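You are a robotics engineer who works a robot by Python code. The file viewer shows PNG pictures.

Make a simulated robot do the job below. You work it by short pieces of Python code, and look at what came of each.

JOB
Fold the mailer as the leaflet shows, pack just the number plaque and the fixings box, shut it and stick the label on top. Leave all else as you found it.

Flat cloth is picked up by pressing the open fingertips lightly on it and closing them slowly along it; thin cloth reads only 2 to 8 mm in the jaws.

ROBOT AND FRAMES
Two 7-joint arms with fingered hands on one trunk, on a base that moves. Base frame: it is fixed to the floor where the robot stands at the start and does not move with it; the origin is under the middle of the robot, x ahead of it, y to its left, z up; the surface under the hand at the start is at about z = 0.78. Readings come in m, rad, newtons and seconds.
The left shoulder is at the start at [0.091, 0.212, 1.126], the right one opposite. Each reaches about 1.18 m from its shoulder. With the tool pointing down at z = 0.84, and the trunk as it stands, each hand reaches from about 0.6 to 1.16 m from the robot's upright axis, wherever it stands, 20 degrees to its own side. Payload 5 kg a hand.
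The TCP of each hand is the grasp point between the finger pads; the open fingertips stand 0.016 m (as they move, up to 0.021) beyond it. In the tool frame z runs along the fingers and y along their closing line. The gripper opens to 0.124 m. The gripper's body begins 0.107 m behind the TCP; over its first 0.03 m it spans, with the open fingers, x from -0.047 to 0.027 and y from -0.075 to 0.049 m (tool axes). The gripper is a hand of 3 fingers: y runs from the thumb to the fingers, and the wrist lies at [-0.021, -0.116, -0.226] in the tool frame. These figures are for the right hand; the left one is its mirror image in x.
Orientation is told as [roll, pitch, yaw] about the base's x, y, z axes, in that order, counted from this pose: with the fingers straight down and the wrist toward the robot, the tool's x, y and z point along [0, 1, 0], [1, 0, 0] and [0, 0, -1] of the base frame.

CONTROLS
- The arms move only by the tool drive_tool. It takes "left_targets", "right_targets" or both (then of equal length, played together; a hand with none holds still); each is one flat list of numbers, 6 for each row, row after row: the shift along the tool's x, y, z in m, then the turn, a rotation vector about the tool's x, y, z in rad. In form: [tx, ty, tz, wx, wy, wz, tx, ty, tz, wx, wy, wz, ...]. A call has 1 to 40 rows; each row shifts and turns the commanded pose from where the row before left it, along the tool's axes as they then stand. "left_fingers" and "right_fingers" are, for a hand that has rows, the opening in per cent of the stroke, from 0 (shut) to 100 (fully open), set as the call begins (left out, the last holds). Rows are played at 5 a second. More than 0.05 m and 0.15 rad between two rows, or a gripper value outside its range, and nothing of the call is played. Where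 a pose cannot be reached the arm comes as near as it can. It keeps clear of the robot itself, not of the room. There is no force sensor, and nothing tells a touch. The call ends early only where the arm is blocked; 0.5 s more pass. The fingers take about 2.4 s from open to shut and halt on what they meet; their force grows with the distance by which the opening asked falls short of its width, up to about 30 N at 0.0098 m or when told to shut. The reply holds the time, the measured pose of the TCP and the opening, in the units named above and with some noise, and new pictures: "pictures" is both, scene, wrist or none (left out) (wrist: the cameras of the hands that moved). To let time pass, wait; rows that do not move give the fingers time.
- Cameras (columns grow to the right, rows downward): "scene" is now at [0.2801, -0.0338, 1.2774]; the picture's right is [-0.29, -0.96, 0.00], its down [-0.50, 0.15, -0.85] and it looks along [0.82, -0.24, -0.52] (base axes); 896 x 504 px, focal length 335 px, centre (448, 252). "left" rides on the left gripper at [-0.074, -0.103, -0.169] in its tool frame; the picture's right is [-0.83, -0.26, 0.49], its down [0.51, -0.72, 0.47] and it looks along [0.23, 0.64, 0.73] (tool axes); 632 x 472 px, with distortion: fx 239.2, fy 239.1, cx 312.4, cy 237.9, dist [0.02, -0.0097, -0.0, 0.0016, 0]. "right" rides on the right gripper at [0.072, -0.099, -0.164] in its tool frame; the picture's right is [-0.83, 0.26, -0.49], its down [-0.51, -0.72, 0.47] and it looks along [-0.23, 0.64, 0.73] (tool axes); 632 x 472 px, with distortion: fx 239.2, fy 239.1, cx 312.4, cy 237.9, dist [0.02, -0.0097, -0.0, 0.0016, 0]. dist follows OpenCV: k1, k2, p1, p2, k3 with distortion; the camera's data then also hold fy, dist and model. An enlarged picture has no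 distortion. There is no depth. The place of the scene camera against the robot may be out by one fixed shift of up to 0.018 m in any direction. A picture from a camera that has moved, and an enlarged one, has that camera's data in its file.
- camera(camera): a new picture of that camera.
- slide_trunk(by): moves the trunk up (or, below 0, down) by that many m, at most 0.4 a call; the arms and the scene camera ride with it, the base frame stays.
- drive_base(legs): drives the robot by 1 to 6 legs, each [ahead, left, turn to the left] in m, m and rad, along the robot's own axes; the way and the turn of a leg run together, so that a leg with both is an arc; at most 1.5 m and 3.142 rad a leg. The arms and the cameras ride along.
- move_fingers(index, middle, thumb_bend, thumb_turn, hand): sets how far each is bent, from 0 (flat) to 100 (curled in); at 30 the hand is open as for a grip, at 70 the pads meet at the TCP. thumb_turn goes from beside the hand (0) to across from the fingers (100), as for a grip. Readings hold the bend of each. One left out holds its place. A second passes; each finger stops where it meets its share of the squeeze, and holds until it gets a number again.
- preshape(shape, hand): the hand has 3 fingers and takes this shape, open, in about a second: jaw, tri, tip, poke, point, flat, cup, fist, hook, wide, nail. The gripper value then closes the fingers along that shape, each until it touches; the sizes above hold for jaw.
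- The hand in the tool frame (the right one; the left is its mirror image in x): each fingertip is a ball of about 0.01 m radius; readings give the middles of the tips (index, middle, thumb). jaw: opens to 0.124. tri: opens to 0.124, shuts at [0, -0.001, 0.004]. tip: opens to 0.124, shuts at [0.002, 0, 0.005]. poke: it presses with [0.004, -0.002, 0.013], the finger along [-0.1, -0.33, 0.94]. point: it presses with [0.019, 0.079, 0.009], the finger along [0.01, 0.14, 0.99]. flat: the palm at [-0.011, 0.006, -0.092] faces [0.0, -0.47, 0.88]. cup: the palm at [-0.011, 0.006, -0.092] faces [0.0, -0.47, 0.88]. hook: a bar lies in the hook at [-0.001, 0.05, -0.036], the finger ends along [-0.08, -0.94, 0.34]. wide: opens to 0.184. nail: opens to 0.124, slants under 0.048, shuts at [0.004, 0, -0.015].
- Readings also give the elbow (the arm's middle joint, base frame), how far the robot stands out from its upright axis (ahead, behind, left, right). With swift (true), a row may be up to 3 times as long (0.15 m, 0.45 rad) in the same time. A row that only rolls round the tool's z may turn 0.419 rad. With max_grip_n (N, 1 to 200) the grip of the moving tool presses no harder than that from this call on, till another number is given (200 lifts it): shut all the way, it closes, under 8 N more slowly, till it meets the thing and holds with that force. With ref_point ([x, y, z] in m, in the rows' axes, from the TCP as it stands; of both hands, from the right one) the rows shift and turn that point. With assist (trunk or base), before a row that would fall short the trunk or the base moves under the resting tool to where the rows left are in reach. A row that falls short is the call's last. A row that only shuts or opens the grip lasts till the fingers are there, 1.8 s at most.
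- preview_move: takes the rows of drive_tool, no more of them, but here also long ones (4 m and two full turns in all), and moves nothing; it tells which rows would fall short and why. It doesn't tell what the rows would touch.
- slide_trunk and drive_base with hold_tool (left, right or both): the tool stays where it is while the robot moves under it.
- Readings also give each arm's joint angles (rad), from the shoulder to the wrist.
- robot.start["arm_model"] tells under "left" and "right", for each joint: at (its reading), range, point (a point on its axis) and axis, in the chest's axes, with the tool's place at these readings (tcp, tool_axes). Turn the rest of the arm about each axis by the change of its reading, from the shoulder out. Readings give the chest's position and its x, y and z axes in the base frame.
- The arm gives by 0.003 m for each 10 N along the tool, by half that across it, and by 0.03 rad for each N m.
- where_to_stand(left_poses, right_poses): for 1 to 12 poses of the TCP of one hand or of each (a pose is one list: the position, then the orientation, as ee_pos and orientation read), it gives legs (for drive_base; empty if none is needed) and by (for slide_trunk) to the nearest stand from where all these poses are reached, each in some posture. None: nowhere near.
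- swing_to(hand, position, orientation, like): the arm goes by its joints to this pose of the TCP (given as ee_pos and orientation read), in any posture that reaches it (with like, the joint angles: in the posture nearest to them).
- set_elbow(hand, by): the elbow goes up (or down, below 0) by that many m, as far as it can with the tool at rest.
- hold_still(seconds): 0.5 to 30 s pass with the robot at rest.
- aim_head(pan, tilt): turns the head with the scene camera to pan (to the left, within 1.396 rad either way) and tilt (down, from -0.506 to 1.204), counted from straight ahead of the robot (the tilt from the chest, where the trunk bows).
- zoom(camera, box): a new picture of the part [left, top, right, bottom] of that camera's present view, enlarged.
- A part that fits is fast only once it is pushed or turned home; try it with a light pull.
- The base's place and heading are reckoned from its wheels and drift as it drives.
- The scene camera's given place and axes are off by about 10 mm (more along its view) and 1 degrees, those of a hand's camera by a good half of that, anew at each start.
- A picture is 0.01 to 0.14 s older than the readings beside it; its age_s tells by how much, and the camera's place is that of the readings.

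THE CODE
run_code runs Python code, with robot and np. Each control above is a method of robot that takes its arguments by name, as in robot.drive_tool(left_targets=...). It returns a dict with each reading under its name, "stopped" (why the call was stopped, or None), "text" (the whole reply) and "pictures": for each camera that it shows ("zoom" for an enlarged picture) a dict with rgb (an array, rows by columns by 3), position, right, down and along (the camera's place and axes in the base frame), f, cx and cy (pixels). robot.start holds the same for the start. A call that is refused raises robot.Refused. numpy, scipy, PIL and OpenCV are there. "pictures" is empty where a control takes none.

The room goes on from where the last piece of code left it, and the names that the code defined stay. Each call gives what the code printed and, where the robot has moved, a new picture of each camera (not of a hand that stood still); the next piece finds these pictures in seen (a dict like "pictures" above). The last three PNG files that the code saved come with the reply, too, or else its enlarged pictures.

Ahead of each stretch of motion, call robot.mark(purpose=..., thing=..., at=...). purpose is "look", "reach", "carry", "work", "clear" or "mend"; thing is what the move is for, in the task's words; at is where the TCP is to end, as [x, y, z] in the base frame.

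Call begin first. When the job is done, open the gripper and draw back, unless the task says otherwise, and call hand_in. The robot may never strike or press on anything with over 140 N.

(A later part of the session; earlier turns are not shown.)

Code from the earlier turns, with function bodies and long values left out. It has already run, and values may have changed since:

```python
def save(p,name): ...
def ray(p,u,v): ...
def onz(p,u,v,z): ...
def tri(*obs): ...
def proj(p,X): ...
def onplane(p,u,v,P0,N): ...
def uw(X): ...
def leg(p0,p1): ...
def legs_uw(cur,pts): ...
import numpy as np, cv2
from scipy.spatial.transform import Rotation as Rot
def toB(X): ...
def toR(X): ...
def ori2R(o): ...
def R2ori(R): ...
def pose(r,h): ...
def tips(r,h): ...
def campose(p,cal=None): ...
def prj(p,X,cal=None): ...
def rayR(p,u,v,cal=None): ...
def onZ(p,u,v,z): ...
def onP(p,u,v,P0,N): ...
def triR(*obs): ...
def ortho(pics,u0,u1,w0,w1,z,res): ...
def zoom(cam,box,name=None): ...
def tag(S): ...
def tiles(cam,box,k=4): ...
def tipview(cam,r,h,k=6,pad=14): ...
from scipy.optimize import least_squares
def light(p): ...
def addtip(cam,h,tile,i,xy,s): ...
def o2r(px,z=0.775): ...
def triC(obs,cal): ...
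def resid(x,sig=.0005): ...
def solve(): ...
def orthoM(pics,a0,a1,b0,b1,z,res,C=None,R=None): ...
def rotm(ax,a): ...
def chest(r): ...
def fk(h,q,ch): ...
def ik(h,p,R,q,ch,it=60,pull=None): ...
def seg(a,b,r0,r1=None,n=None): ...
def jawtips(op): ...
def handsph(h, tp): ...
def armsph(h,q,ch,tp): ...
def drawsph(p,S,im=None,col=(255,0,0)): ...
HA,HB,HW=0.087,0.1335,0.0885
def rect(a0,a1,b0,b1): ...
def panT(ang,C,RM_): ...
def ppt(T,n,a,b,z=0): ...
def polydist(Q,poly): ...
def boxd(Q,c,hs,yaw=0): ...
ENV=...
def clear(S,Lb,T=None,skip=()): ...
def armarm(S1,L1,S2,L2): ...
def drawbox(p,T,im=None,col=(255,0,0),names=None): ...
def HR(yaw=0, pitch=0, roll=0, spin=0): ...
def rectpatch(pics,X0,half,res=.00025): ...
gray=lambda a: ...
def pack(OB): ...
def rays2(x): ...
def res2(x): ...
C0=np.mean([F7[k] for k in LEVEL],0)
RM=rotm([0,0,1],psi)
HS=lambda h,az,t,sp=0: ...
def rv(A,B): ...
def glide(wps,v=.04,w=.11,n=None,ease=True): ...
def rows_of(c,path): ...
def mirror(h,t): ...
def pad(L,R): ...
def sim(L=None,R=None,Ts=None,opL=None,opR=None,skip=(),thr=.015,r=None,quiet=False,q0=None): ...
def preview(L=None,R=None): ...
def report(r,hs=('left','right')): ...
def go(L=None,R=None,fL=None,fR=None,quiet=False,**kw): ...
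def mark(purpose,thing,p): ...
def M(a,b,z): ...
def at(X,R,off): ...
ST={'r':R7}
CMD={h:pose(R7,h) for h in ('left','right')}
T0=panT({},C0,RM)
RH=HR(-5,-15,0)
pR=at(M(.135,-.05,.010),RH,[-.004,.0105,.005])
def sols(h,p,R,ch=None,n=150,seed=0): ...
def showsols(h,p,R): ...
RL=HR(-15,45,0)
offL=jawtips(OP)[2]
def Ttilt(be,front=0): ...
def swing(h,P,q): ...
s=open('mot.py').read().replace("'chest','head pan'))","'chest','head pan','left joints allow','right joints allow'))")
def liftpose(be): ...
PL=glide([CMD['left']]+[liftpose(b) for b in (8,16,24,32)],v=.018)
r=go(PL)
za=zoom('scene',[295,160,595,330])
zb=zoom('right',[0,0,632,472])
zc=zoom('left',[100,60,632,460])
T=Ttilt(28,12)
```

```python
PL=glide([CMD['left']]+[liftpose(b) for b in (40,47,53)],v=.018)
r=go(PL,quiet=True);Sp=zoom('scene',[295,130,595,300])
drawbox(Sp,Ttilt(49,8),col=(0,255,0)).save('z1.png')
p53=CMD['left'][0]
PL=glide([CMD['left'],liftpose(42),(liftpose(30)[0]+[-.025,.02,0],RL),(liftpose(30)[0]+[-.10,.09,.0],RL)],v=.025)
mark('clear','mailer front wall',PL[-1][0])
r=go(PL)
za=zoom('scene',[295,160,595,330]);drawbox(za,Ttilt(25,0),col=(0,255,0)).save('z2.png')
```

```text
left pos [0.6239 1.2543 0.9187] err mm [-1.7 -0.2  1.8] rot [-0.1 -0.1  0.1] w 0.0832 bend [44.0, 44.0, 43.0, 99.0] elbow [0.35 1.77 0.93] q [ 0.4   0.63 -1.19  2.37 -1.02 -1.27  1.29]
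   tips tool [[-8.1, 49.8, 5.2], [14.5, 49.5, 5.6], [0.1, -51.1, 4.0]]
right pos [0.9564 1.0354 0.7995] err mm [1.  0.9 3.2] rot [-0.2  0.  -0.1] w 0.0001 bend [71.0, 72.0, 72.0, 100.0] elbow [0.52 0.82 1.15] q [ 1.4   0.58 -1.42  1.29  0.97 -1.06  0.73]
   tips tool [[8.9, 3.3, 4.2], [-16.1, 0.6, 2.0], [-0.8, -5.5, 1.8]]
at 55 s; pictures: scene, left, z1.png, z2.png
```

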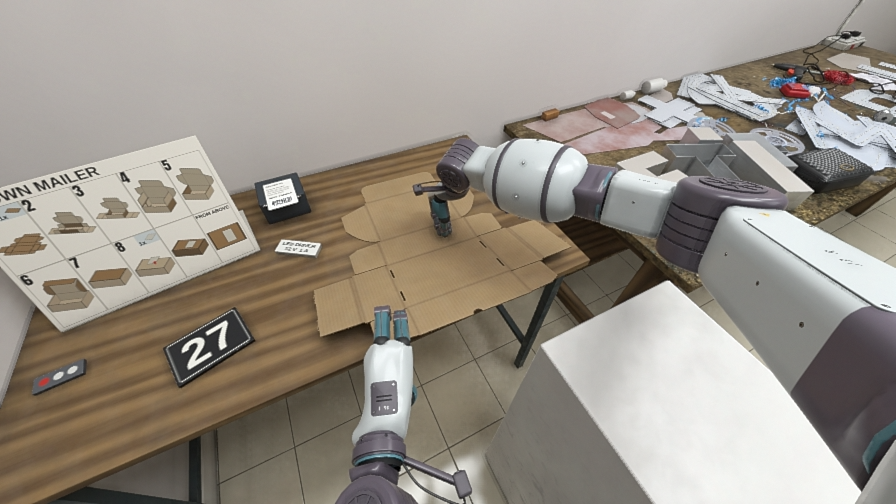

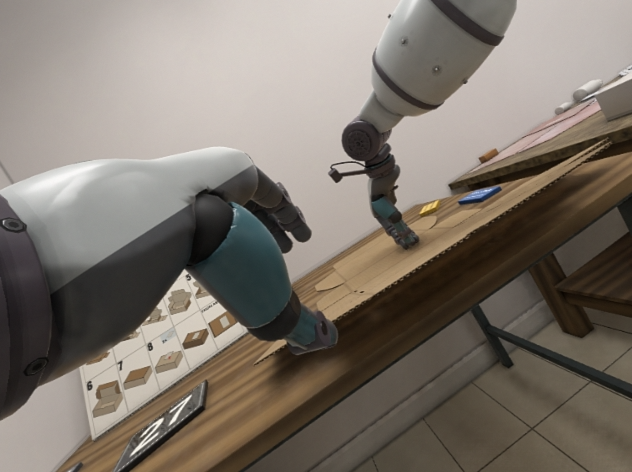

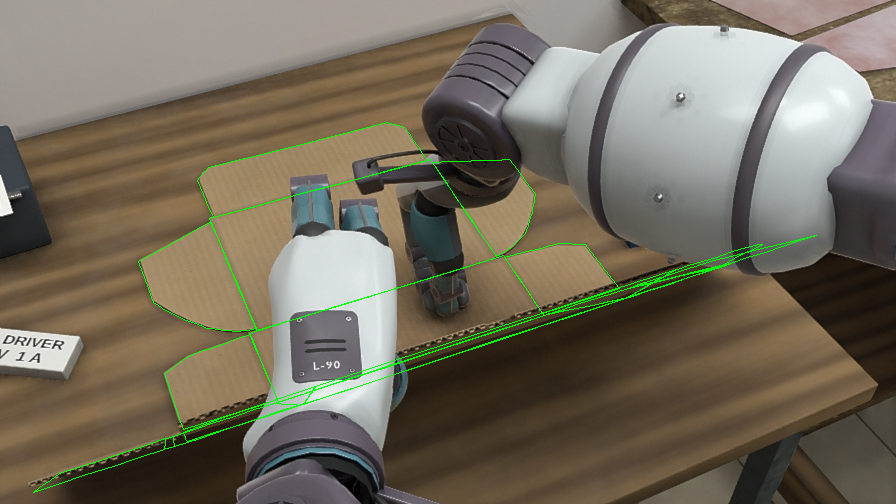

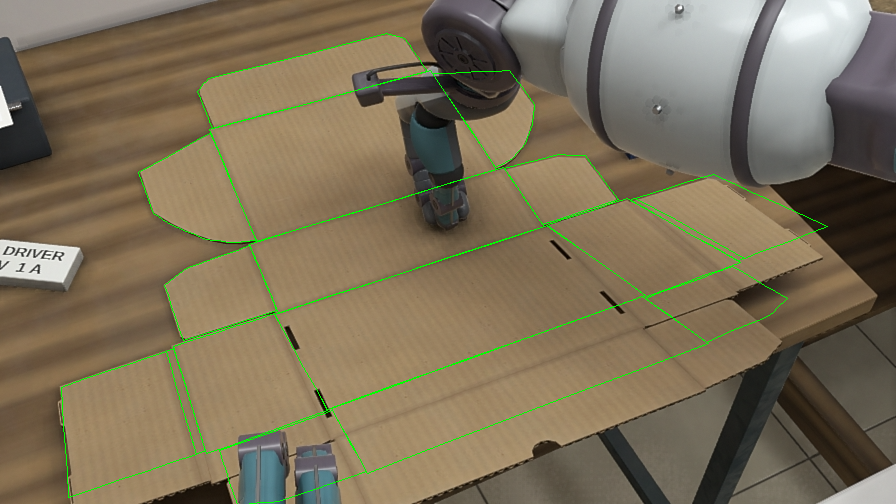

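```python
s=open('col.py').read()
s=s.replace("add(seg(t,t,.01,n=1),'tip');add(seg(t+(m-t)*.2,m,.0115,.0125),'fing')","add(seg(t+[0,0,.003],t+[0,0,.003],.01,n=1),'tip');add(seg(t+(m-t)*.2,m,.0115,.0135),'fing')")
s=s.replace("add(seg(t,t,.01,n=1),'tip');add(seg(t+(m-t)*.2,m,.0125,.014),'thumb');add(seg(m+(k-m)*.25,k,.019,.02),'thumb')","add(seg(t+[0,0,.003],t+[0,0,.003],.01,n=1),'tip');add(seg(t+(m-t)*.2,m,.013,.016),'thumb');add(seg(m+(k-m)*.25,k,.021,.022),'thumb')")
open('col.py','w').write(s);E_=dict(ENV);exec(s);ENV.update(E_);ZT=C0[2]-.0017
def fit(picks,fun,x0,prior=None):
    def res(x):
        T=fun(x);r=[]
        for p,u,v,n,a,b in picks:
            o,d=rayR(p,u,v);e=ppt(T,n,a,b)-o;r.append((e-d*(e@d))*1000)
        if prior is not None: r.append((x-np.array(x0))/np.array(prior))
        return np.concatenate(r)
    s=least_squares(res,np.array(x0,float));e=res(s.x)[:3*len(picks)].reshape(-1,3);print('fit',np.round(s.x,4),'res mm',np.round(np.linalg.norm(e,axis=1),1));return s.x
x=fit([(za,705,388,'front',-.1755,-.1305),(za,647,327,'base',-.087,-.1335),(za,821,258,'innR',-.0815,-.316)],lambda x:Ttilt(*x),[14,0])
def Tb(th,lid=0,**k): return panT(dict(back=th,lid=lid,**k),C0,RM)
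for yaw,pitch,roll,a,b,op in [(80,0,35,-.01,.03,45),(70,0,35,-.01,.03,45),(60,0,30,-.02,.03,45),(85,0,40,-.01,.03,45),(50,0,30,-.03,.03,30),(85,0,35,-.02,.02,45)]:
    Rh=HR(yaw,pitch,-roll);tp=jawtips(op);S,Lb=handsph('right',tp);low=(S[:,:3]@Rh.T)[:,2]-S[:,3]
    P=(M(a,b,-low.min()),Rh);print(yaw,pitch,roll,a,b,op,'z',Rh[:,2])
    sim(None,glide([CMD['right'],P]),T0,None,op,quiet=True)
    q=sim(None,glide([CMD['right'],P]),T0,None,op,quiet=True);sim(None,[P],Tb(128,8),None,op,thr=.03,q0=q,skip=('base','table'))
```

```text
fit [14.5108  4.7214] res mm [2.5 0.9 3.3]
80 0 35 -0.01 0.03 45 z [ 0.5649 -0.0996 -0.8192]
right rows 1 ik err 0.0001 limit margin 0.67 max step 0.00 q [ 1.5   0.88 -1.85  1.84  0.68 -0.3  -0.28] elbow [0.43 0.72 1.21]
R/wrist/tuck -47@0; R/palm/tuck -26@0; R/palm/lid -25@0; R/fore/tuck -17@0; R/wrist/lid 5@0; R/fing/lid 11@0; R/thumb/lid 24@0; R/cam/tuck 27@0; R/fing/back 27@0
70 0 35 -0.01 0.03 45 z [ 0.539  -0.1962 -0.8192]
right rows 1 ik err 0.0000 limit margin 0.62 max step 0.00 q [ 1.39  0.88 -1.73  1.89  0.41 -0.47  0.03] elbow [0.41 0.72 1.18]
R/wrist/tuck -42@0; R/palm/tuck -19@0; R/palm/lid -18@0; R/fore/tuck -3@0; R/fing/lid 6@0; R/wrist/lid 18@0; R/fing/back 19@0; R/thumb/lid 26@0; R/tip/back 28@0
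60 0 30 -0.02 0.03 45 z [ 0.433 -0.25  -0.866]
right rows 1 ik err 0.0000 limit margin 0.59 max step 0.00 q [ 1.36  0.87 -1.68  1.92  0.4  -0.62  0.2 ] elbow [0.41 0.73 1.17]
R/wrist/tuck -46@0; R/palm/tuck -21@0; R/palm/lid -17@0; R/fing/lid -0@0; R/fore/tuck 0@0; R/fing/back 18@0; R/thumb/lid 26@0; R/wrist/lid 27@0; R/palm/flL 28@0
85 0 40 -0.01 0.03 45 z [ 0.6403 -0.056  -0.766 ]
right rows 1 ik err 0.0001 limit margin 0.67 max step 0.00 q [ 1.51  0.89 -1.89  1.84  0.55 -0.21 -0.26] elbow [0.42 0.72 1.21]
R/wrist/tuck -38@0; R/palm/tuck -15@0; R/palm/lid -14@0; R/fore/tuck -7@0; R/wrist/lid 6@0; R/fing/lid 22@0; R/wrist/flR 28@0
50 0 30 -0.03 0.03 30 z [ 0.383  -0.3214 -0.866 ]
right rows 1 ik err 0.0000 limit margin 0.55 max step 0.00 q [ 1.33  0.85 -1.66  1.96  0.26 -0.79  0.43] elbow [0.42 0.73 1.16]
R/wrist/tuck -32@0; R/palm/tuck -11@0; R/palm/lid -3@0; R/fing/lid 1@0; R/fore/tuck 14@0; R/fing/back 22@0; R/palm/flL 24@0; R/thumb/front 29@0
85 0 35 -0.02 0.02 45 z [ 0.5714 -0.05   -0.8192]
right rows 1 ik err 0.0002 limit margin 0.59 max step 0.00 q [ 1.59  0.89 -1.98  1.84  0.88 -0.19 -0.49] elbow [0.43 0.71 1.23]
R/wrist/tuck -47@0; R/palm/tuck -24@0; R/palm/lid -21@0; R/fore/tuck -10@0; R/wrist/lid 4@0; R/wrist/flR 17@0; R/fing/lid 20@0; R/palm/flR 28@0; R/cam/tuck 29@0; R/thumb/lid 29@0
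at 55 s; pictures: none, as the robot has not moved
```

```python
SHUT=np.array([[.009,.004,.005],[-.0155,.002,.004],[-.001,-.006,.003]])
def holdpose(h,a,b,Rh,tp=SHUT,press=0.):
    S,Lb=handsph(h,tp);Z=(S[:,:3]@Rh.T);low=Z[:,2]-S[:,3];i=low.argmin()
    c=Rh@np.array([0,0,.008])
    return (M(a,b,0)-[c[0],c[1],low.min()+press],Rh)
print(holdpose('right',.135,-.05,RH)[0])
OPL=70;offI=mirror('left',jawtips(OPL))[:2].mean(0)+[0,0,.003]
def lidpose(th,s=.19,b=.165,t=25,az=-90,lag=0,gap=.0125):
    c,s_=np.cos(np.radians(th)),np.sin(np.radians(th))
    X=M(HA+s*c+gap*s_,b,s*s_-gap*c)
    return at(X,HS('left',az,t,-(90-th-lag)),offI)
print(lidpose(14)[1],lidpose(90)[1])
ths=np.linspace(16,130,16)
for yaw,pitch,roll,a,b in [(0,25,0,-.055,.07),(-15,25,0,-.055,.06),(15,25,0,-.055,.07),(0,18,0,-.06,.06),(0,30,0,-.055,.07)]:
    P=holdpose('right',a,b,HR(yaw,pitch,roll));print(yaw,pitch,roll,a,b)
    q=sim(None,glide([CMD['right'],P]),T0,None,SHUT,quiet=True);sim(None,[P],Tb(128,8),None,SHUT,thr=.04,q0=q,skip=('base','table'))
```

```text
[0.966  1.0296 0.7986]
[[-0.9703  0.2419  0.    ]
 [ 0.1022  0.4101 -0.9063]
 [-0.2193 -0.8794 -0.4226]] [[ 0.      1.      0.    ]
 [ 0.4226  0.     -0.9063]
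 [-0.9063  0.     -0.4226]]
0 25 0 -0.055 0.07
right rows 1 ik err 0.0000 limit margin 0.47 max step 0.00 q [ 0.97  0.82 -1.45  2.05 -0.33 -1.07  1.52] elbow [0.35 0.75 1.06]
R/fore/sign -33@0; R/thumb/front 14@0; R/palm/lid 16@0; R/tip/front 17@0; LR/thumb/cam 20@0; R/fing/lid 20@0; R/fing/front 31@0; R/palm/tuck 35@0; R/wrist/sign 37@0
-15 25 0 -0.055 0.06
right rows 1 ik err 0.0000 limit margin 0.48 max step 0.00 q [ 1.03  0.74 -1.52  2.04 -0.32 -1.38  1.67] elbow [0.38 0.78 1.05]
R/fore/sign -36@0; R/thumb/front 14@0; R/palm/lid 16@0; LR/tip/cam 17@0; R/tip/front 17@0; R/fing/lid 18@0; R/fing/front 28@0; R/palm/tuck 35@0
15 25 0 -0.055 0.07
right rows 1 ik err 0.0002 limit margin 0.49 max step 0.00 q [ 0.91  0.89 -1.34  2.02 -0.25 -0.72  1.32] elbow [0.32 0.73 1.07]
R/fore/sign -30@0; R/wrist/sign 3@0; R/thumb/front 14@0; R/palm/lid 14@0; R/tip/front 17@0; R/fing/lid 18@0; R/fing/front 31@0; R/palm/tuck 35@0
0 18 0 -0.06 0.06
right rows 1 ik err 0.0000 limit margin 0.46 max step 0.00 q [ 1.04  0.84 -1.46  2.06 -0.13 -1.07  1.45] elbow [0.36 0.75 1.08]
R/fore/sign -11@0; R/palm/lid 8@0; R/thumb/front 12@0; R/tip/front 13@0; R/fing/lid 14@0; LR/fing/cam 25@0; R/fing/front 28@0; R/palm/tuck 30@0; R/wrist/sign 38@0
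0 30 0 -0.055 0.07
right rows 1 ik err 0.0000 limit margin 0.47 max step 0.00 q [ 0.92  0.82 -1.43  2.04 -0.48 -1.05  1.58] elbow [0.34 0.76 1.05]
R/fore/sign -49@0; LR/thumb/cam 13@0; R/thumb/front 13@0; R/tip/front 17@0; R/palm/lid 25@0; R/fing/lid 28@0; R/fing/front 30@0; R/wrist/sign 33@0; R/palm/tuck 37@0
at 55 s; pictures: none, as the robot has not moved
```

```python
def elbowq(h,q,dz):
    ch=chest(ST['r']);q=np.array(q,float);x,R,P,A=fk(h,q,ch);z1=P[3][2]+dz
    for i in range(200):
        _,_,P,A=fk(h,q,ch)
        if abs(P[3][2]-z1)<.004: break
        J=np.concatenate([np.cross(A,x-P),A],1).T;n=np.linalg.svd(J)[2][-1];g=sum(n[j]*np.cross(A[j],P[3]-P[j])[2] for j in range(3))
        q,_=ik(h,x,R,q+n*np.sign(g)*np.sign(z1-P[3][2])*.02,ch)
    return q
def qnow(): return {h:np.array(ST['r'][h+'_joint angles']) for h in ('left','right')}
q0=qnow();q0['right']=elbowq('right',q0['right'],.14);print(q0)
RH2=HR(-8,24,0);pH=holdpose('right',-.055,.06,RH2,press=.003)
PR=glide([CMD['right'],(CMD['right'][0]+[-.02,.01,.05],HR(-5,-8,0)),(pH[0]+[.02,-.01,.085],HR(-8,20,0)),(pH[0]+[0,0,.045],RH2)])
PR2=glide([PR[-1],pH],v=.012)
p0=lidpose(14,b=.245,gap=.012,t=28)
PL=glide([CMD['left'],(CMD['left'][0]+[.03,.12,.08],HR(-35,45,0)),(p0[0]+[-.10,.04,.10],HS('left',-80,32,-80)),(p0[0]+[0,.0,.045],p0[1])])
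q1=sim(PL,PR,Ttilt(14.5,5),OPL,SHUT,thr=.03,q0=q0)
q1=sim(None,PR2,Tb(14,-4),OPL,SHUT,thr=.03,q0=q1)
print('under');q2=sim(glide([PL[-1],p0,lidpose(14,gap=.027,t=25)],v=.02),None,Tb(14,-4),OPL,SHUT,thr=.02,q0=q1,skip=('base',))
print('fold');q3=sim([lidpose(t,lag=-.3*max(0,t-70)*-1) for t in ths],None,[Tb(t) for t in ths],OPL,SHUT,thr=.03,q0=q2,skip=('base',))
```

```text
{'left': array([ 0.4  ,  0.634, -1.194,  2.372, -1.021, -1.274,  1.292]), 'right': array([ 1.7998,  0.5063, -2.1327,  1.2919,  1.3196, -0.7145,  0.9338])}
left rows 34 ik err 0.0408 limit margin 0.04 max step 0.18 q [ 1.07  0.21 -0.21  1.11  0.69 -1.57  1.73] elbow [0.62 1.56 1.02]
right rows 34 ik err 0.0001 limit margin 0.36 max step 0.28 q [ 1.64  0.7  -2.17  2.12 -0.13 -1.36  2.03] elbow [0.5  0.77 1.23]
L/elbow/wallL -81@4; L/upper/wallL -66@4; L/fore/wallL -61@4; R/tip/base 3@8; R/tip/back 8@0; R/thumb/base 9@8; R/thumb/front 10@8; R/tip/table 10@0; R/tip/front 12@8; R/fing/back 17@0; R/fing/base 19@8; R/fing/table 19@0; R/thumb/back 23@0; R/fing/front 24@8; R/thumb/table 25@0
right rows 6 ik err 0.0002 limit margin 0.38 max step 0.02 q [ 1.58  0.67 -2.19  2.04 -0.19 -1.34  2.08] elbow [0.5  0.78 1.2 ]
R/tip/base -3@5; R/tip/table -1@5; R/thumb/base 5@5; R/thumb/table 6@5; R/fing/base 12@5; R/thumb/front 12@5; R/fing/table 13@5; R/tip/front 16@5; R/fore/sign 22@5; R/fing/front 27@5
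under
left rows 9 ik err 0.0001 limit margin 0.44 max step 0.03 q [ 1.08  0.1  -0.23  0.94  0.67 -1.41  1.69] elbow [0.62 1.51 1.02]
L/fing/flL -7@8; R/tip/table -1@0; R/thumb/table 6@0; L/tip/flL 7@6; L/tip/table 9@8; R/thumb/front 12@0; L/fing/table 12@8; R/fing/table 13@0; R/tip/front 16@0; L/fing/driver 18@4
fold
left rows 16 ik err 0.0001 limit margin 0.52 max step 0.52 q [ 0.3   0.4  -0.24  1.75  2.05 -0.79 -1.07] elbow [0.32 1.7  0.89]
L/fing/flL -13@0; L/tip/flL -3@15; R/tip/table -1@0; R/thumb/table 6@0; R/thumb/front 12@0; R/fing/table 13@0; R/tip/front 16@0; R/fore/sign 22@0; R/palm/lid 26@15; R/fing/front 27@0; L/tip/lid 28@10; R/fing/lid 28@15; L/tip/table 29@0
at 55 s; pictures: none, as the robot has not moved
```

```python
WR={'right':np.array([-.021,-.116,-.226]),'left':np.array([.021,-.116,-.226])}
def wmid(h,A,B,f,d=(0,0,0),g=None):
    g=f if g is None else g
    R=A[1]@Rot.from_rotvec(rv(A[1],B[1])*g).as_matrix();w=(A[0]+A[1]@WR[h])*(1-f)+(B[0]+B[1]@WR[h])*f+np.array(d)
    return (w-R@WR[h],R)
def lidpose(th,s=.19,b=.165,t=25,az=-90,gap=.0125):
    c,s_=np.cos(np.radians(th)),np.sin(np.radians(th))
    X=M(HA+s*c+gap*s_,b,s*s_-gap*c)
    return at(X,HS('left',az,t,np.interp(th,[14,60,100,130],[-76,-40,-12,-5])),offI)
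p0=lidpose(14,b=.235,gap=.012,t=25);pa=(p0[0]+[0,.0,.05],p0[1])
PL=glide([CMD['left'],wmid('left',CMD['left'],pa,.3,(0,.03,.08),.2),wmid('left',CMD['left'],pa,.7,(0,.02,.07),.65),pa])
q1=sim(PL,PR,Ttilt(14.5,5),OPL,SHUT,thr=.03,q0=q0)
q1=sim(None,PR2,Tb(14,-4),OPL,SHUT,quiet=True,q0=q1)
print('under');q2=sim(glide([PL[-1],p0,lidpose(14,gap=.027,t=25)],v=.02),None,Tb(14,-4),OPL,SHUT,thr=.02,q0=q1,skip=('base',))
print('fold');q3=sim([lidpose(t) for t in ths],None,[Tb(t) for t in ths],OPL,SHUT,thr=.03,q0=q2,skip=('base',))
preview(PL,PR)
```

```text
left rows 24 ik err 0.0001 limit margin 0.10 max step 0.17 q [ 1.07  0.25 -0.28  1.11  0.81 -1.52  1.76] elbow [0.62 1.58 1.03]
right rows 24 ik err 0.0001 limit margin 0.36 max step 0.28 q [ 1.64  0.7  -2.17  2.12 -0.13 -1.36  2.03] elbow [0.5  0.77 1.23]
R/tip/base 3@8; R/tip/back 8@0; R/thumb/base 9@8; R/thumb/front 10@8; R/tip/table 10@0; R/tip/front 12@8; R/fing/back 17@0; R/fing/base 19@8; R/fing/table 19@0; R/thumb/back 23@0; R/fing/front 24@8; R/thumb/table 25@0
under
left rows 9 ik err 0.0001 limit margin 0.49 max step 0.03 q [ 1.09  0.14 -0.32  0.94  0.75 -1.38  1.73] elbow [0.62 1.53 1.03]
L/fing/flL -7@8; R/tip/table -1@0; L/tip/flL 5@5; R/thumb/table 6@0; L/tip/table 9@8; R/thumb/front 12@0; L/fing/table 12@8; R/fing/table 13@0; R/tip/front 16@0; L/fing/driver 19@4
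fold
left rows 16 ik err 0.0000 limit margin 0.33 max step 0.13 q [ 0.27  0.48 -0.37  2.18  0.61 -0.76  1.23] elbow [0.31 1.74 0.9 ]
L/fing/flL -13@0; L/tip/flL -7@15; R/tip/table -1@0; R/thumb/table 6@0; R/thumb/front 12@0; R/fing/table 13@0; R/tip/front 16@0; R/fore/sign 22@0; R/palm/lid 26@15; R/fing/front 27@0; R/fing/lid 28@15; L/tip/table 29@0; L/tip/lid 29@10
preview: every row is in reach
at 55 s; pictures: scene
```

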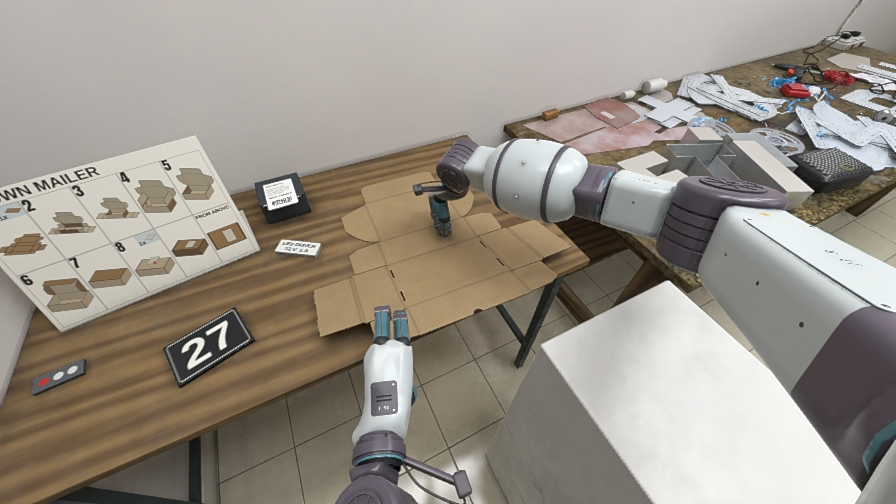

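```python
mark('reach','mailer base',pH[0])
r=robot.set_elbow(hand='right',by=0.14);ST['r']=r;report(r,['right'])
PR=glide([CMD['right'],(CMD['right'][0]+[-.02,.01,.065],HR(-5,-8,0)),(pH[0]+[.02,-.01,.10],HR(-8,20,0)),(pH[0]+[0,0,.05],RH2)],n=len(PL)-6)
PR=PR+glide([PR[-1],pH],n=7)
sim(PL,PR,Ttilt(14.5,5),OPL,SHUT,thr=.015)
r=go(PL,PR,fL=OPL)
```

```text
right pos [0.9565 1.0354 0.7994] err mm [1.  0.8 3.1] rot [-0.2  0.1 -0.1] w 0.0001 bend [71.0, 72.0, 72.0, 100.0] elbow [0.57 0.84 1.29] q [ 1.81  0.51 -2.14  1.29  1.32 -0.71  0.94]
   tips tool [[8.9, 3.3, 4.2], [-16.1, 0.6, 2.0], [-1.5, -4.8, 2.2]]
left rows 25 ik err 0.0001 limit margin 0.10 max step 0.17 q [ 1.07  0.24 -0.27  1.11  0.8  -1.53  1.76] elbow [0.62 1.58 1.02]
right rows 25 ik err 0.0001 limit margin 0.34 max step 0.13 q [ 1.57  0.68 -2.18  2.05 -0.19 -1.34  2.07] elbow [0.5  0.78 1.2 ]
R/thumb/front -15@22; R/thumb/base -14@22; R/fing/base -13@23; R/tip/base -10@20; R/tip/table -1@24; R/tip/back 3@0; R/thumb/table 6@24; R/tip/front 10@19; R/fing/back 12@0; R/fing/table 13@24; R/fing/front 14@21
left pos [1.0852 1.3021 0.9161] err mm [-1.6 -0.8  1.1] rot [-0.1 -0.   0.1] w 0.0894 bend [42.0, 42.0, 41.0, 99.0] elbow [0.62 1.58 1.02] q [ 1.08  0.24 -0.26  1.11  0.79 -1.53  1.75]
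   tips tool [[-8.2, 52.9, 5.2], [14.9, 52.8, 4.8], [0.3, -54.2, 4.0]]
right pos [0.7676 1.1356 0.7995] err mm [-0.4  0.   4.8] rot [-0.2  0.1  0.1] w 0.0001 bend [71.0, 72.0, 72.0, 100.0] elbow [0.5  0.78 1.2 ] q [ 1.56  0.69 -2.15  2.05 -0.19 -1.34  2.05]
   tips tool [[8.5, 5.3, 5.1], [-16.6, 2.3, 3.2], [-1.9, -3.3, 1.6]]
at 63 s; pictures: scene, right, left
```

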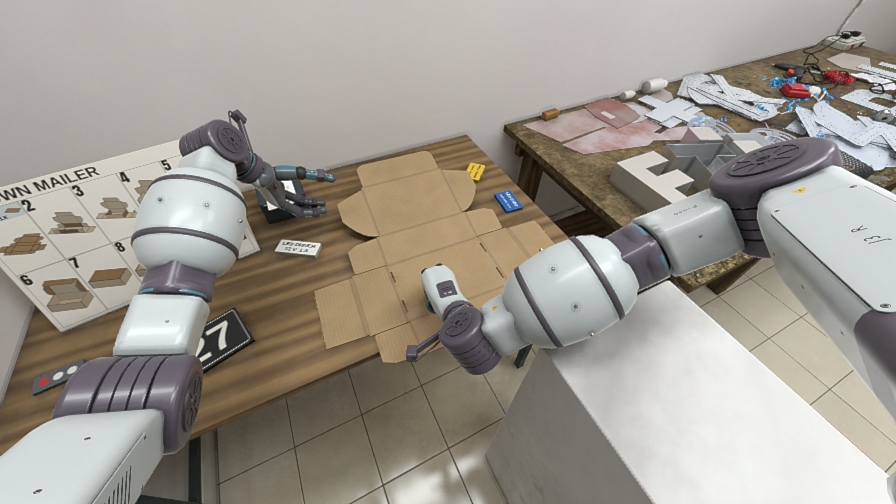

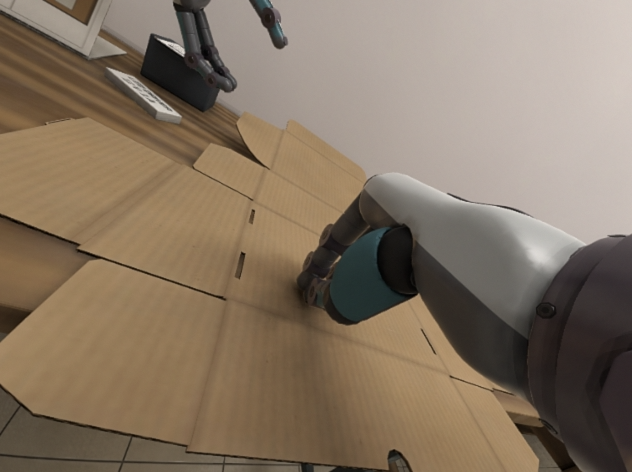

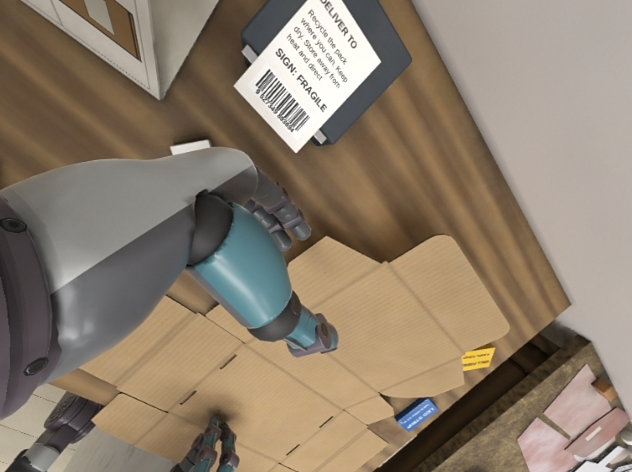

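```python
S10=tag(dict(seen));Zlab=zoom('left',[200,0,440,180],'z3.png')
za=zoom('scene',[300,140,600,370]);zb=zoom('right',[100,40,380,250]);
T=Tb(14,-2);drawbox(za,T,col=(0,255,0)).save('z1.png');drawbox(zb,T,col=(0,255,0)).save('z2.png')
```

```text
at 63 s; pictures: z3.png, z1.png, z2.png
```

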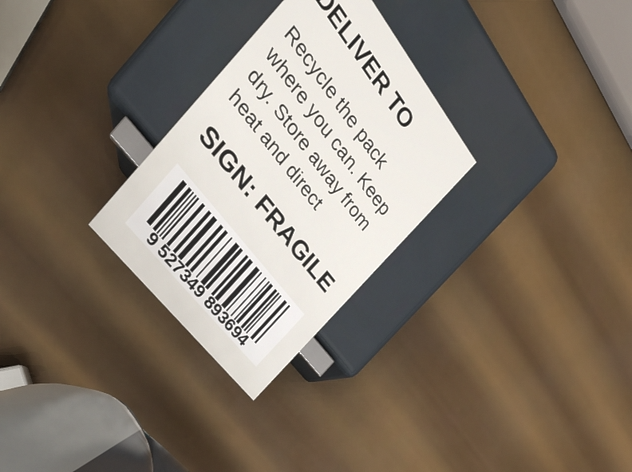

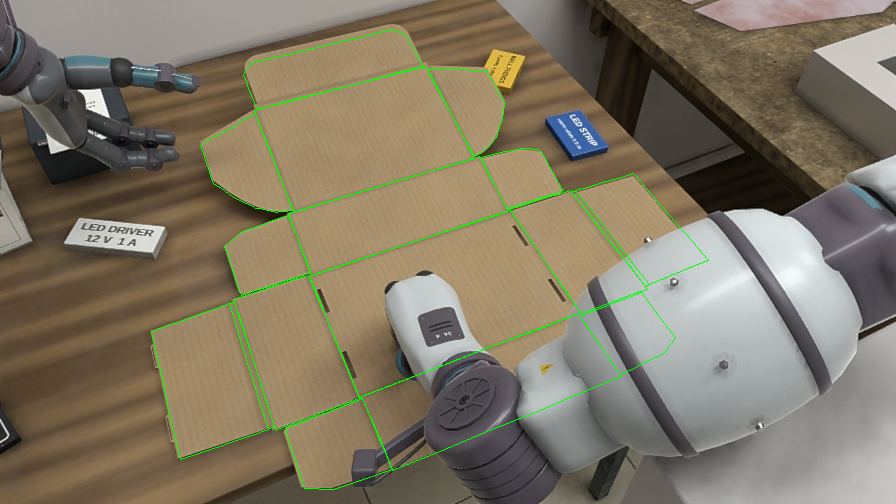

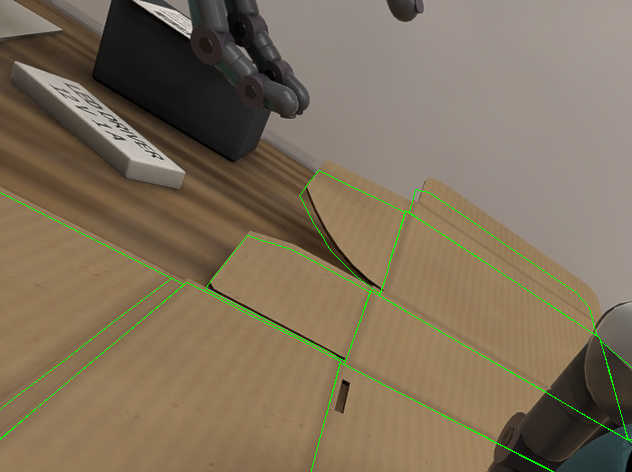

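```python
p0=lidpose(15,b=.232,gap=.020,t=24)
P1=glide([CMD['left'],p0,lidpose(15,b=.19,gap=.026,t=24),lidpose(19,b=.16,gap=.024,t=22)],v=.02)
ths=np.linspace(26,82,8)
P2=glide([P1[-1]]+[lidpose(t,s=np.interp(t,[20,80],[.19,.175]),b=np.interp(t,[20,70],[.158,.148]),t=22) for t in ths],v=.022)
q=sim(P1,None,Tb(15.5,-1),OPL,SHUT,thr=.015,skip=('base',));sim(P2[-1:],None,Tb(82),OPL,SHUT,thr=.015,skip=('base',),q0=q)
mark('reach','mailer lid flap',P1[-1][0]);r=go(P1,quiet=True)
mark('work','mailer back wall',P2[-1][0]);r=go(P2)
za=zoom('scene',[250,80,650,380]);drawbox(za,Tb(82),col=(0,255,0)).save('z1.png')
```

```text
left rows 9 ik err 0.0002 limit margin 0.49 max step 0.04 q [ 1.05  0.15 -0.29  1.03  0.77 -1.37  1.69] elbow [0.61 1.53 1.01]
L/fing/flL -13@8; L/tip/flL -2@8; R/tip/table 3@0; R/thumb/table 11@0; L/tip/table 13@5; R/thumb/front 15@0
left rows 1 ik err 0.0000 limit margin 0.62 max step 0.87 q [ 0.61  0.34 -0.32  1.89  0.7  -1.08  1.42] elbow [0.45 1.65 0.91]
L/fing/flL -3@0; L/tip/flL -3@0; R/tip/table 3@0; R/thumb/table 11@0; R/thumb/front 15@0; L/tip/lid 15@0
left pos [0.9007 1.2275 0.9767] err mm [-0.2  2.4 -1.2] rot [-0.1  0.2  0.4] w 0.0886 bend [42.0, 42.0, 41.0, 99.0] elbow [0.45 1.66 0.92] q [ 0.62  0.37 -0.35  1.89  0.71 -1.05  1.45]
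   tips tool [[-8.2, 52.9, 5.2], [16.1, 52.6, 5.1], [0.3, -54.2, 4.0]]
right pos [0.7681 1.1357 0.7986] err mm [0.  0.2 3.9] rot [-0.2  0.1  0.1] w 0.0001 bend [71.0, 72.0, 73.0, 100.0] elbow [0.5  0.78 1.2 ] q [ 1.56  0.68 -2.15  2.05 -0.19 -1.34  2.05]
   tips tool [[8.5, 5.3, 5.1], [-16.6, 2.3, 3.2], [-1.9, -1.9, 1.3]]
at 69 s; pictures: scene, left, z1.png
```

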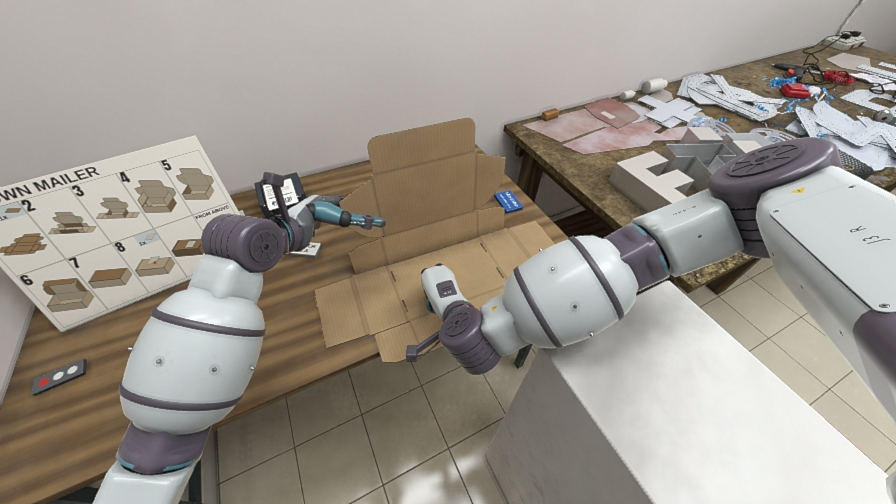

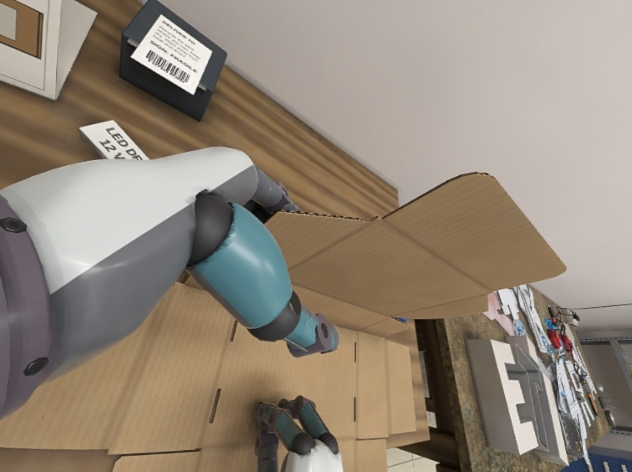

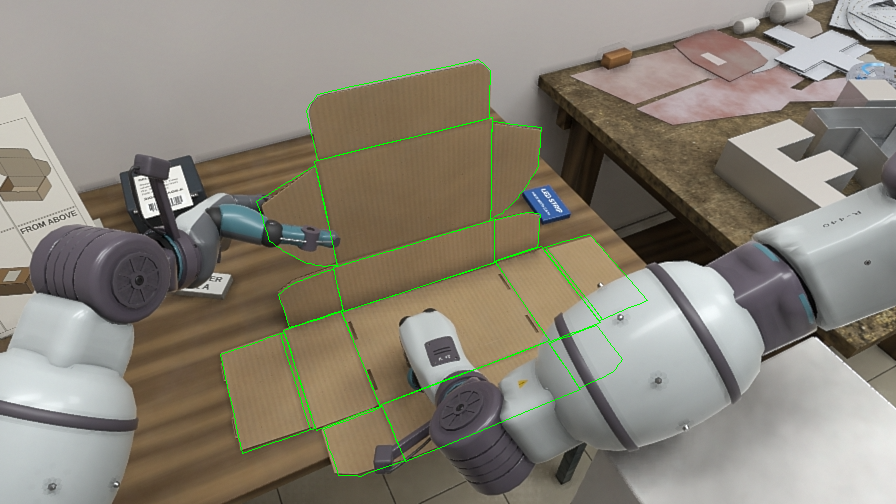

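```python
lp=lambda t:lidpose(t,s=np.interp(t,[80,110],[.175,.165]),b=.146,t=22,gap=.014)
P2=glide([CMD['left']]+[lp(t) for t in (92,102,111,119,127)],v=.022)
sim(P2[-1:],None,Tb(127,4),OPL,SHUT,thr=.03,skip=('base','table'))
r=go(P2,quiet=True);za=zoom('scene',[250,80,650,380]);drawbox(za,Tb(126,3),col=(0,255,0)).save('z1.png')
P3=glide([CMD['left']]+[lp(t) for t in (115,103,91,80)],v=.03)
r=go(P3);za=zoom('scene',[250,80,650,380]);drawbox(za,Tb(90),col=(0,255,0)).save('z2.png')
```

```text
left rows 1 ik err 0.0000 limit margin 0.42 max step 0.35 q [ 0.32  0.46 -0.4   2.09  0.64 -0.7   1.22] elbow [0.33 1.72 0.9 ]
L/tip/flL -1@0; L/fing/flL 3@0; R/thumb/front 16@0; L/tip/lid 18@0; R/tip/front 18@0; R/fore/sign 22@0; R/palm/lid 25@0; R/fing/lid 27@0
left pos [0.9069 1.2237 0.9785] err mm [-2.2  0.9  1.1] rot [-0.  -0.1  0.2] w 0.0887 bend [42.0, 42.0, 41.0, 99.0] elbow [0.46 1.65 0.92] q [ 0.64  0.36 -0.35  1.87  0.71 -1.07  1.46]
   tips tool [[-7.9, 51.5, 5.1], [16.0, 52.8, 5.6], [0.3, -54.2, 4.0]]
right pos [0.7678 1.1358 0.7984] err mm [-0.2  0.2  3.7] rot [-0.2  0.1  0.1] w 0.0001 bend [71.0, 72.0, 73.0, 100.0] elbow [0.5  0.77 1.2 ] q [ 1.56  0.68 -2.15  2.05 -0.19 -1.34  2.05]
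   tips tool [[8.5, 5.3, 5.1], [-16.6, 2.3, 3.2], [-1.9, -1.9, 1.3]]
at 73 s; pictures: scene, left, z1.png, z2.png
```

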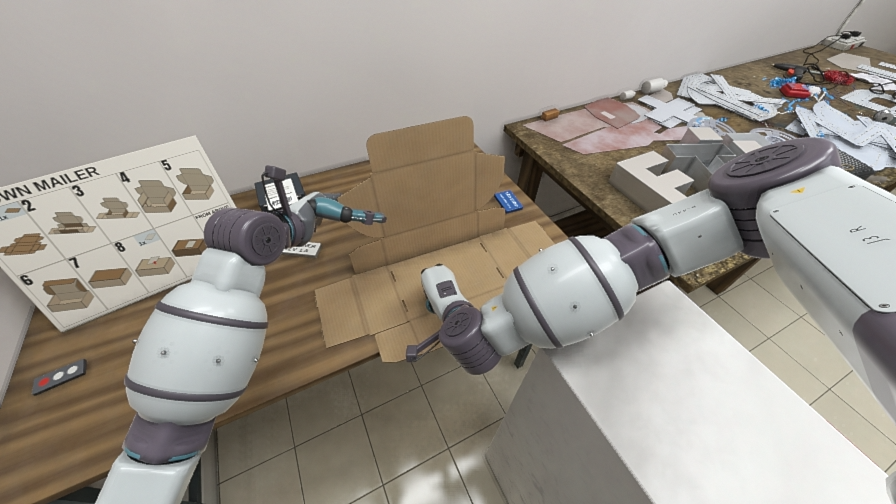

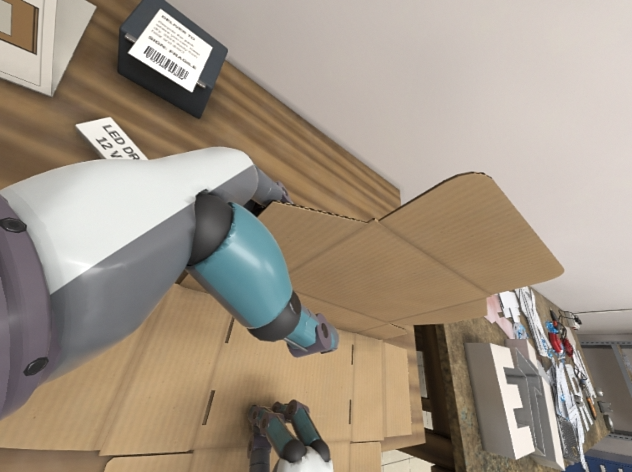

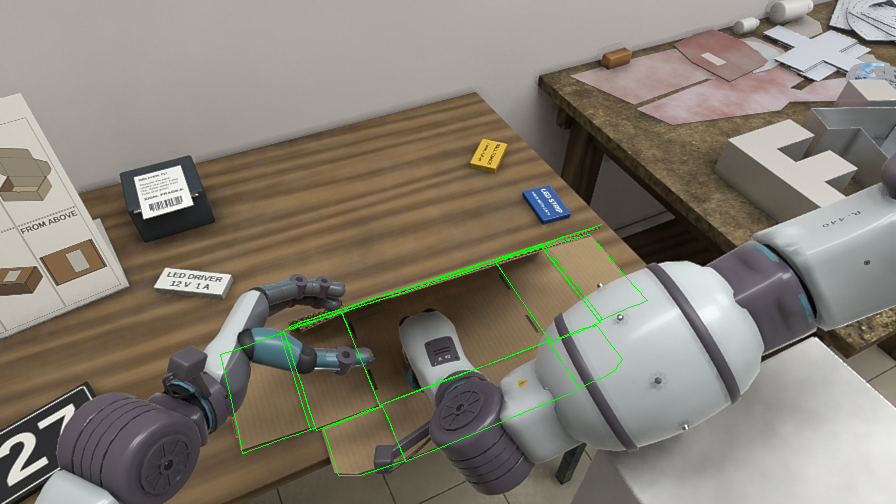

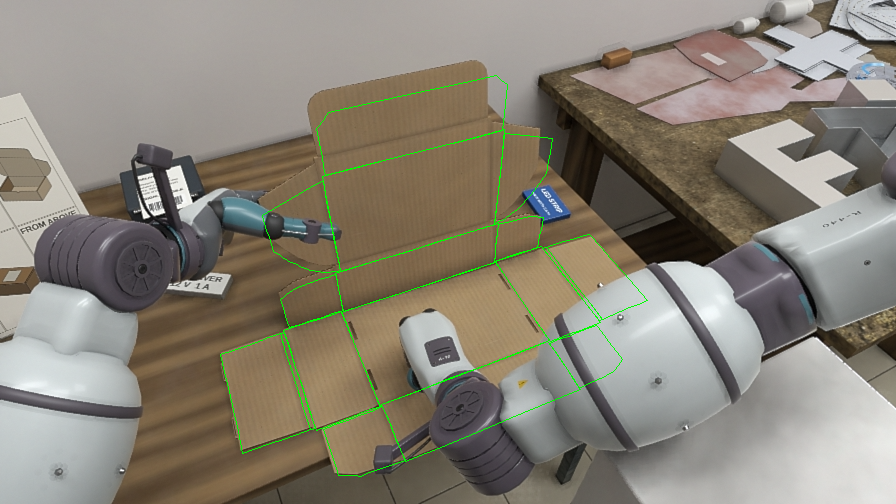

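```python
zb=zoom('left',[220,140,620,360]);zc=zoom('left',[235,170,340,245],'z2.png');zd=zoom('right',[0,0,632,472])
T=Tb(83,-2);drawbox(zb,T,col=(0,255,0)).save('z1.png');drawbox(zd,T,col=(0,255,0)).save('z3.png')
Tp=Tb(82);print((tips(ST['r'],'left')-Tp['flL'][1])@Tp['flL'][0])
```

```text
[[ 0.2742  0.145  -0.0197]
 [ 0.2525  0.153  -0.0137]
 [ 0.2962  0.134   0.0834]]
at 73 s; pictures: z2.png, z1.png, z3.png
```

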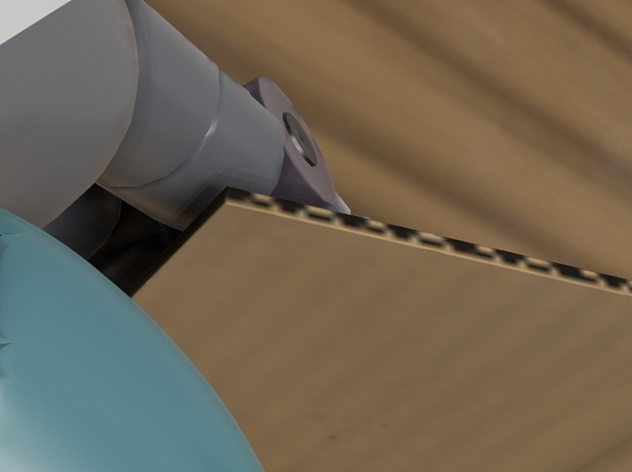

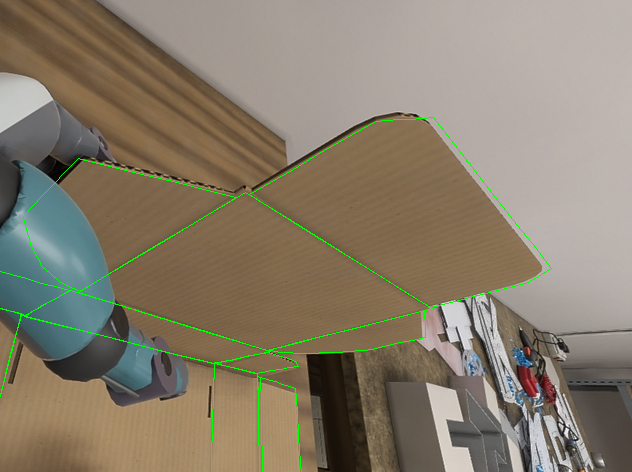

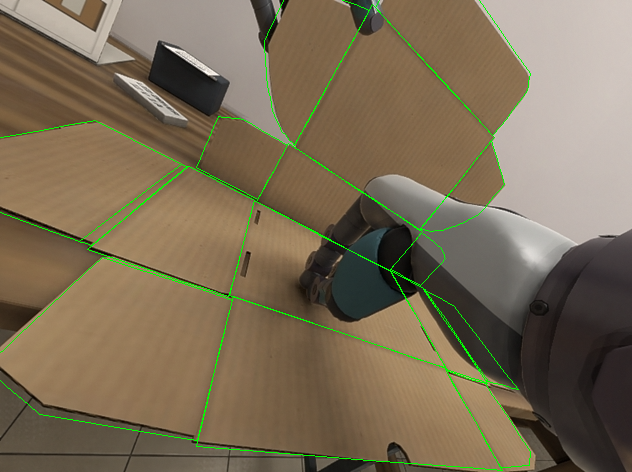

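```python
P3=glide([CMD['left']]+[lp(t) for t in (73,66)],n=5)
r=go(P3,fL=95);za=zoom('scene',[250,80,650,380]);drawbox(za,Tb(72),col=(0,255,0)).save('z2.png')
Tp=Tb(72);print((tips(ST['r'],'left')-Tp['flL'][1])@Tp['flL'][0])
zd=zoom('right',[100,0,560,300]);drawbox(zd,Tp,col=(0,255,0)).save('z3.png')
```

```text
left pos [0.954  1.2196 0.9702] err mm [-0.1 -1.4  1.7] rot [0.1 0.  0.2] w 0.1161 bend [32.0, 32.0, 33.0, 97.0] elbow [0.5  1.63 0.93] q [ 0.74  0.32 -0.36  1.74  0.73 -1.16  1.55]
   tips tool [[-8.7, 68.1, 4.8], [16.2, 67.2, 4.5], [-0.1, -69.1, 2.7]]
right pos [0.7679 1.136  0.7983] err mm [-0.2  0.4  3.6] rot [-0.2  0.1  0.1] w 0.0001 bend [71.0, 72.0, 73.0, 100.0] elbow [0.5  0.78 1.2 ] q [ 1.56  0.68 -2.15  2.05 -0.19 -1.34  2.05]
   tips tool [[8.5, 5.3, 5.1], [-16.6, 2.3, 3.2], [-1.9, -1.9, 1.3]]
[[ 0.2696  0.1461 -0.0494]
 [ 0.2476  0.1541 -0.0407]
 [ 0.2985  0.1239  0.0832]]
at 75 s; pictures: scene, left, z2.png, z3.png
```

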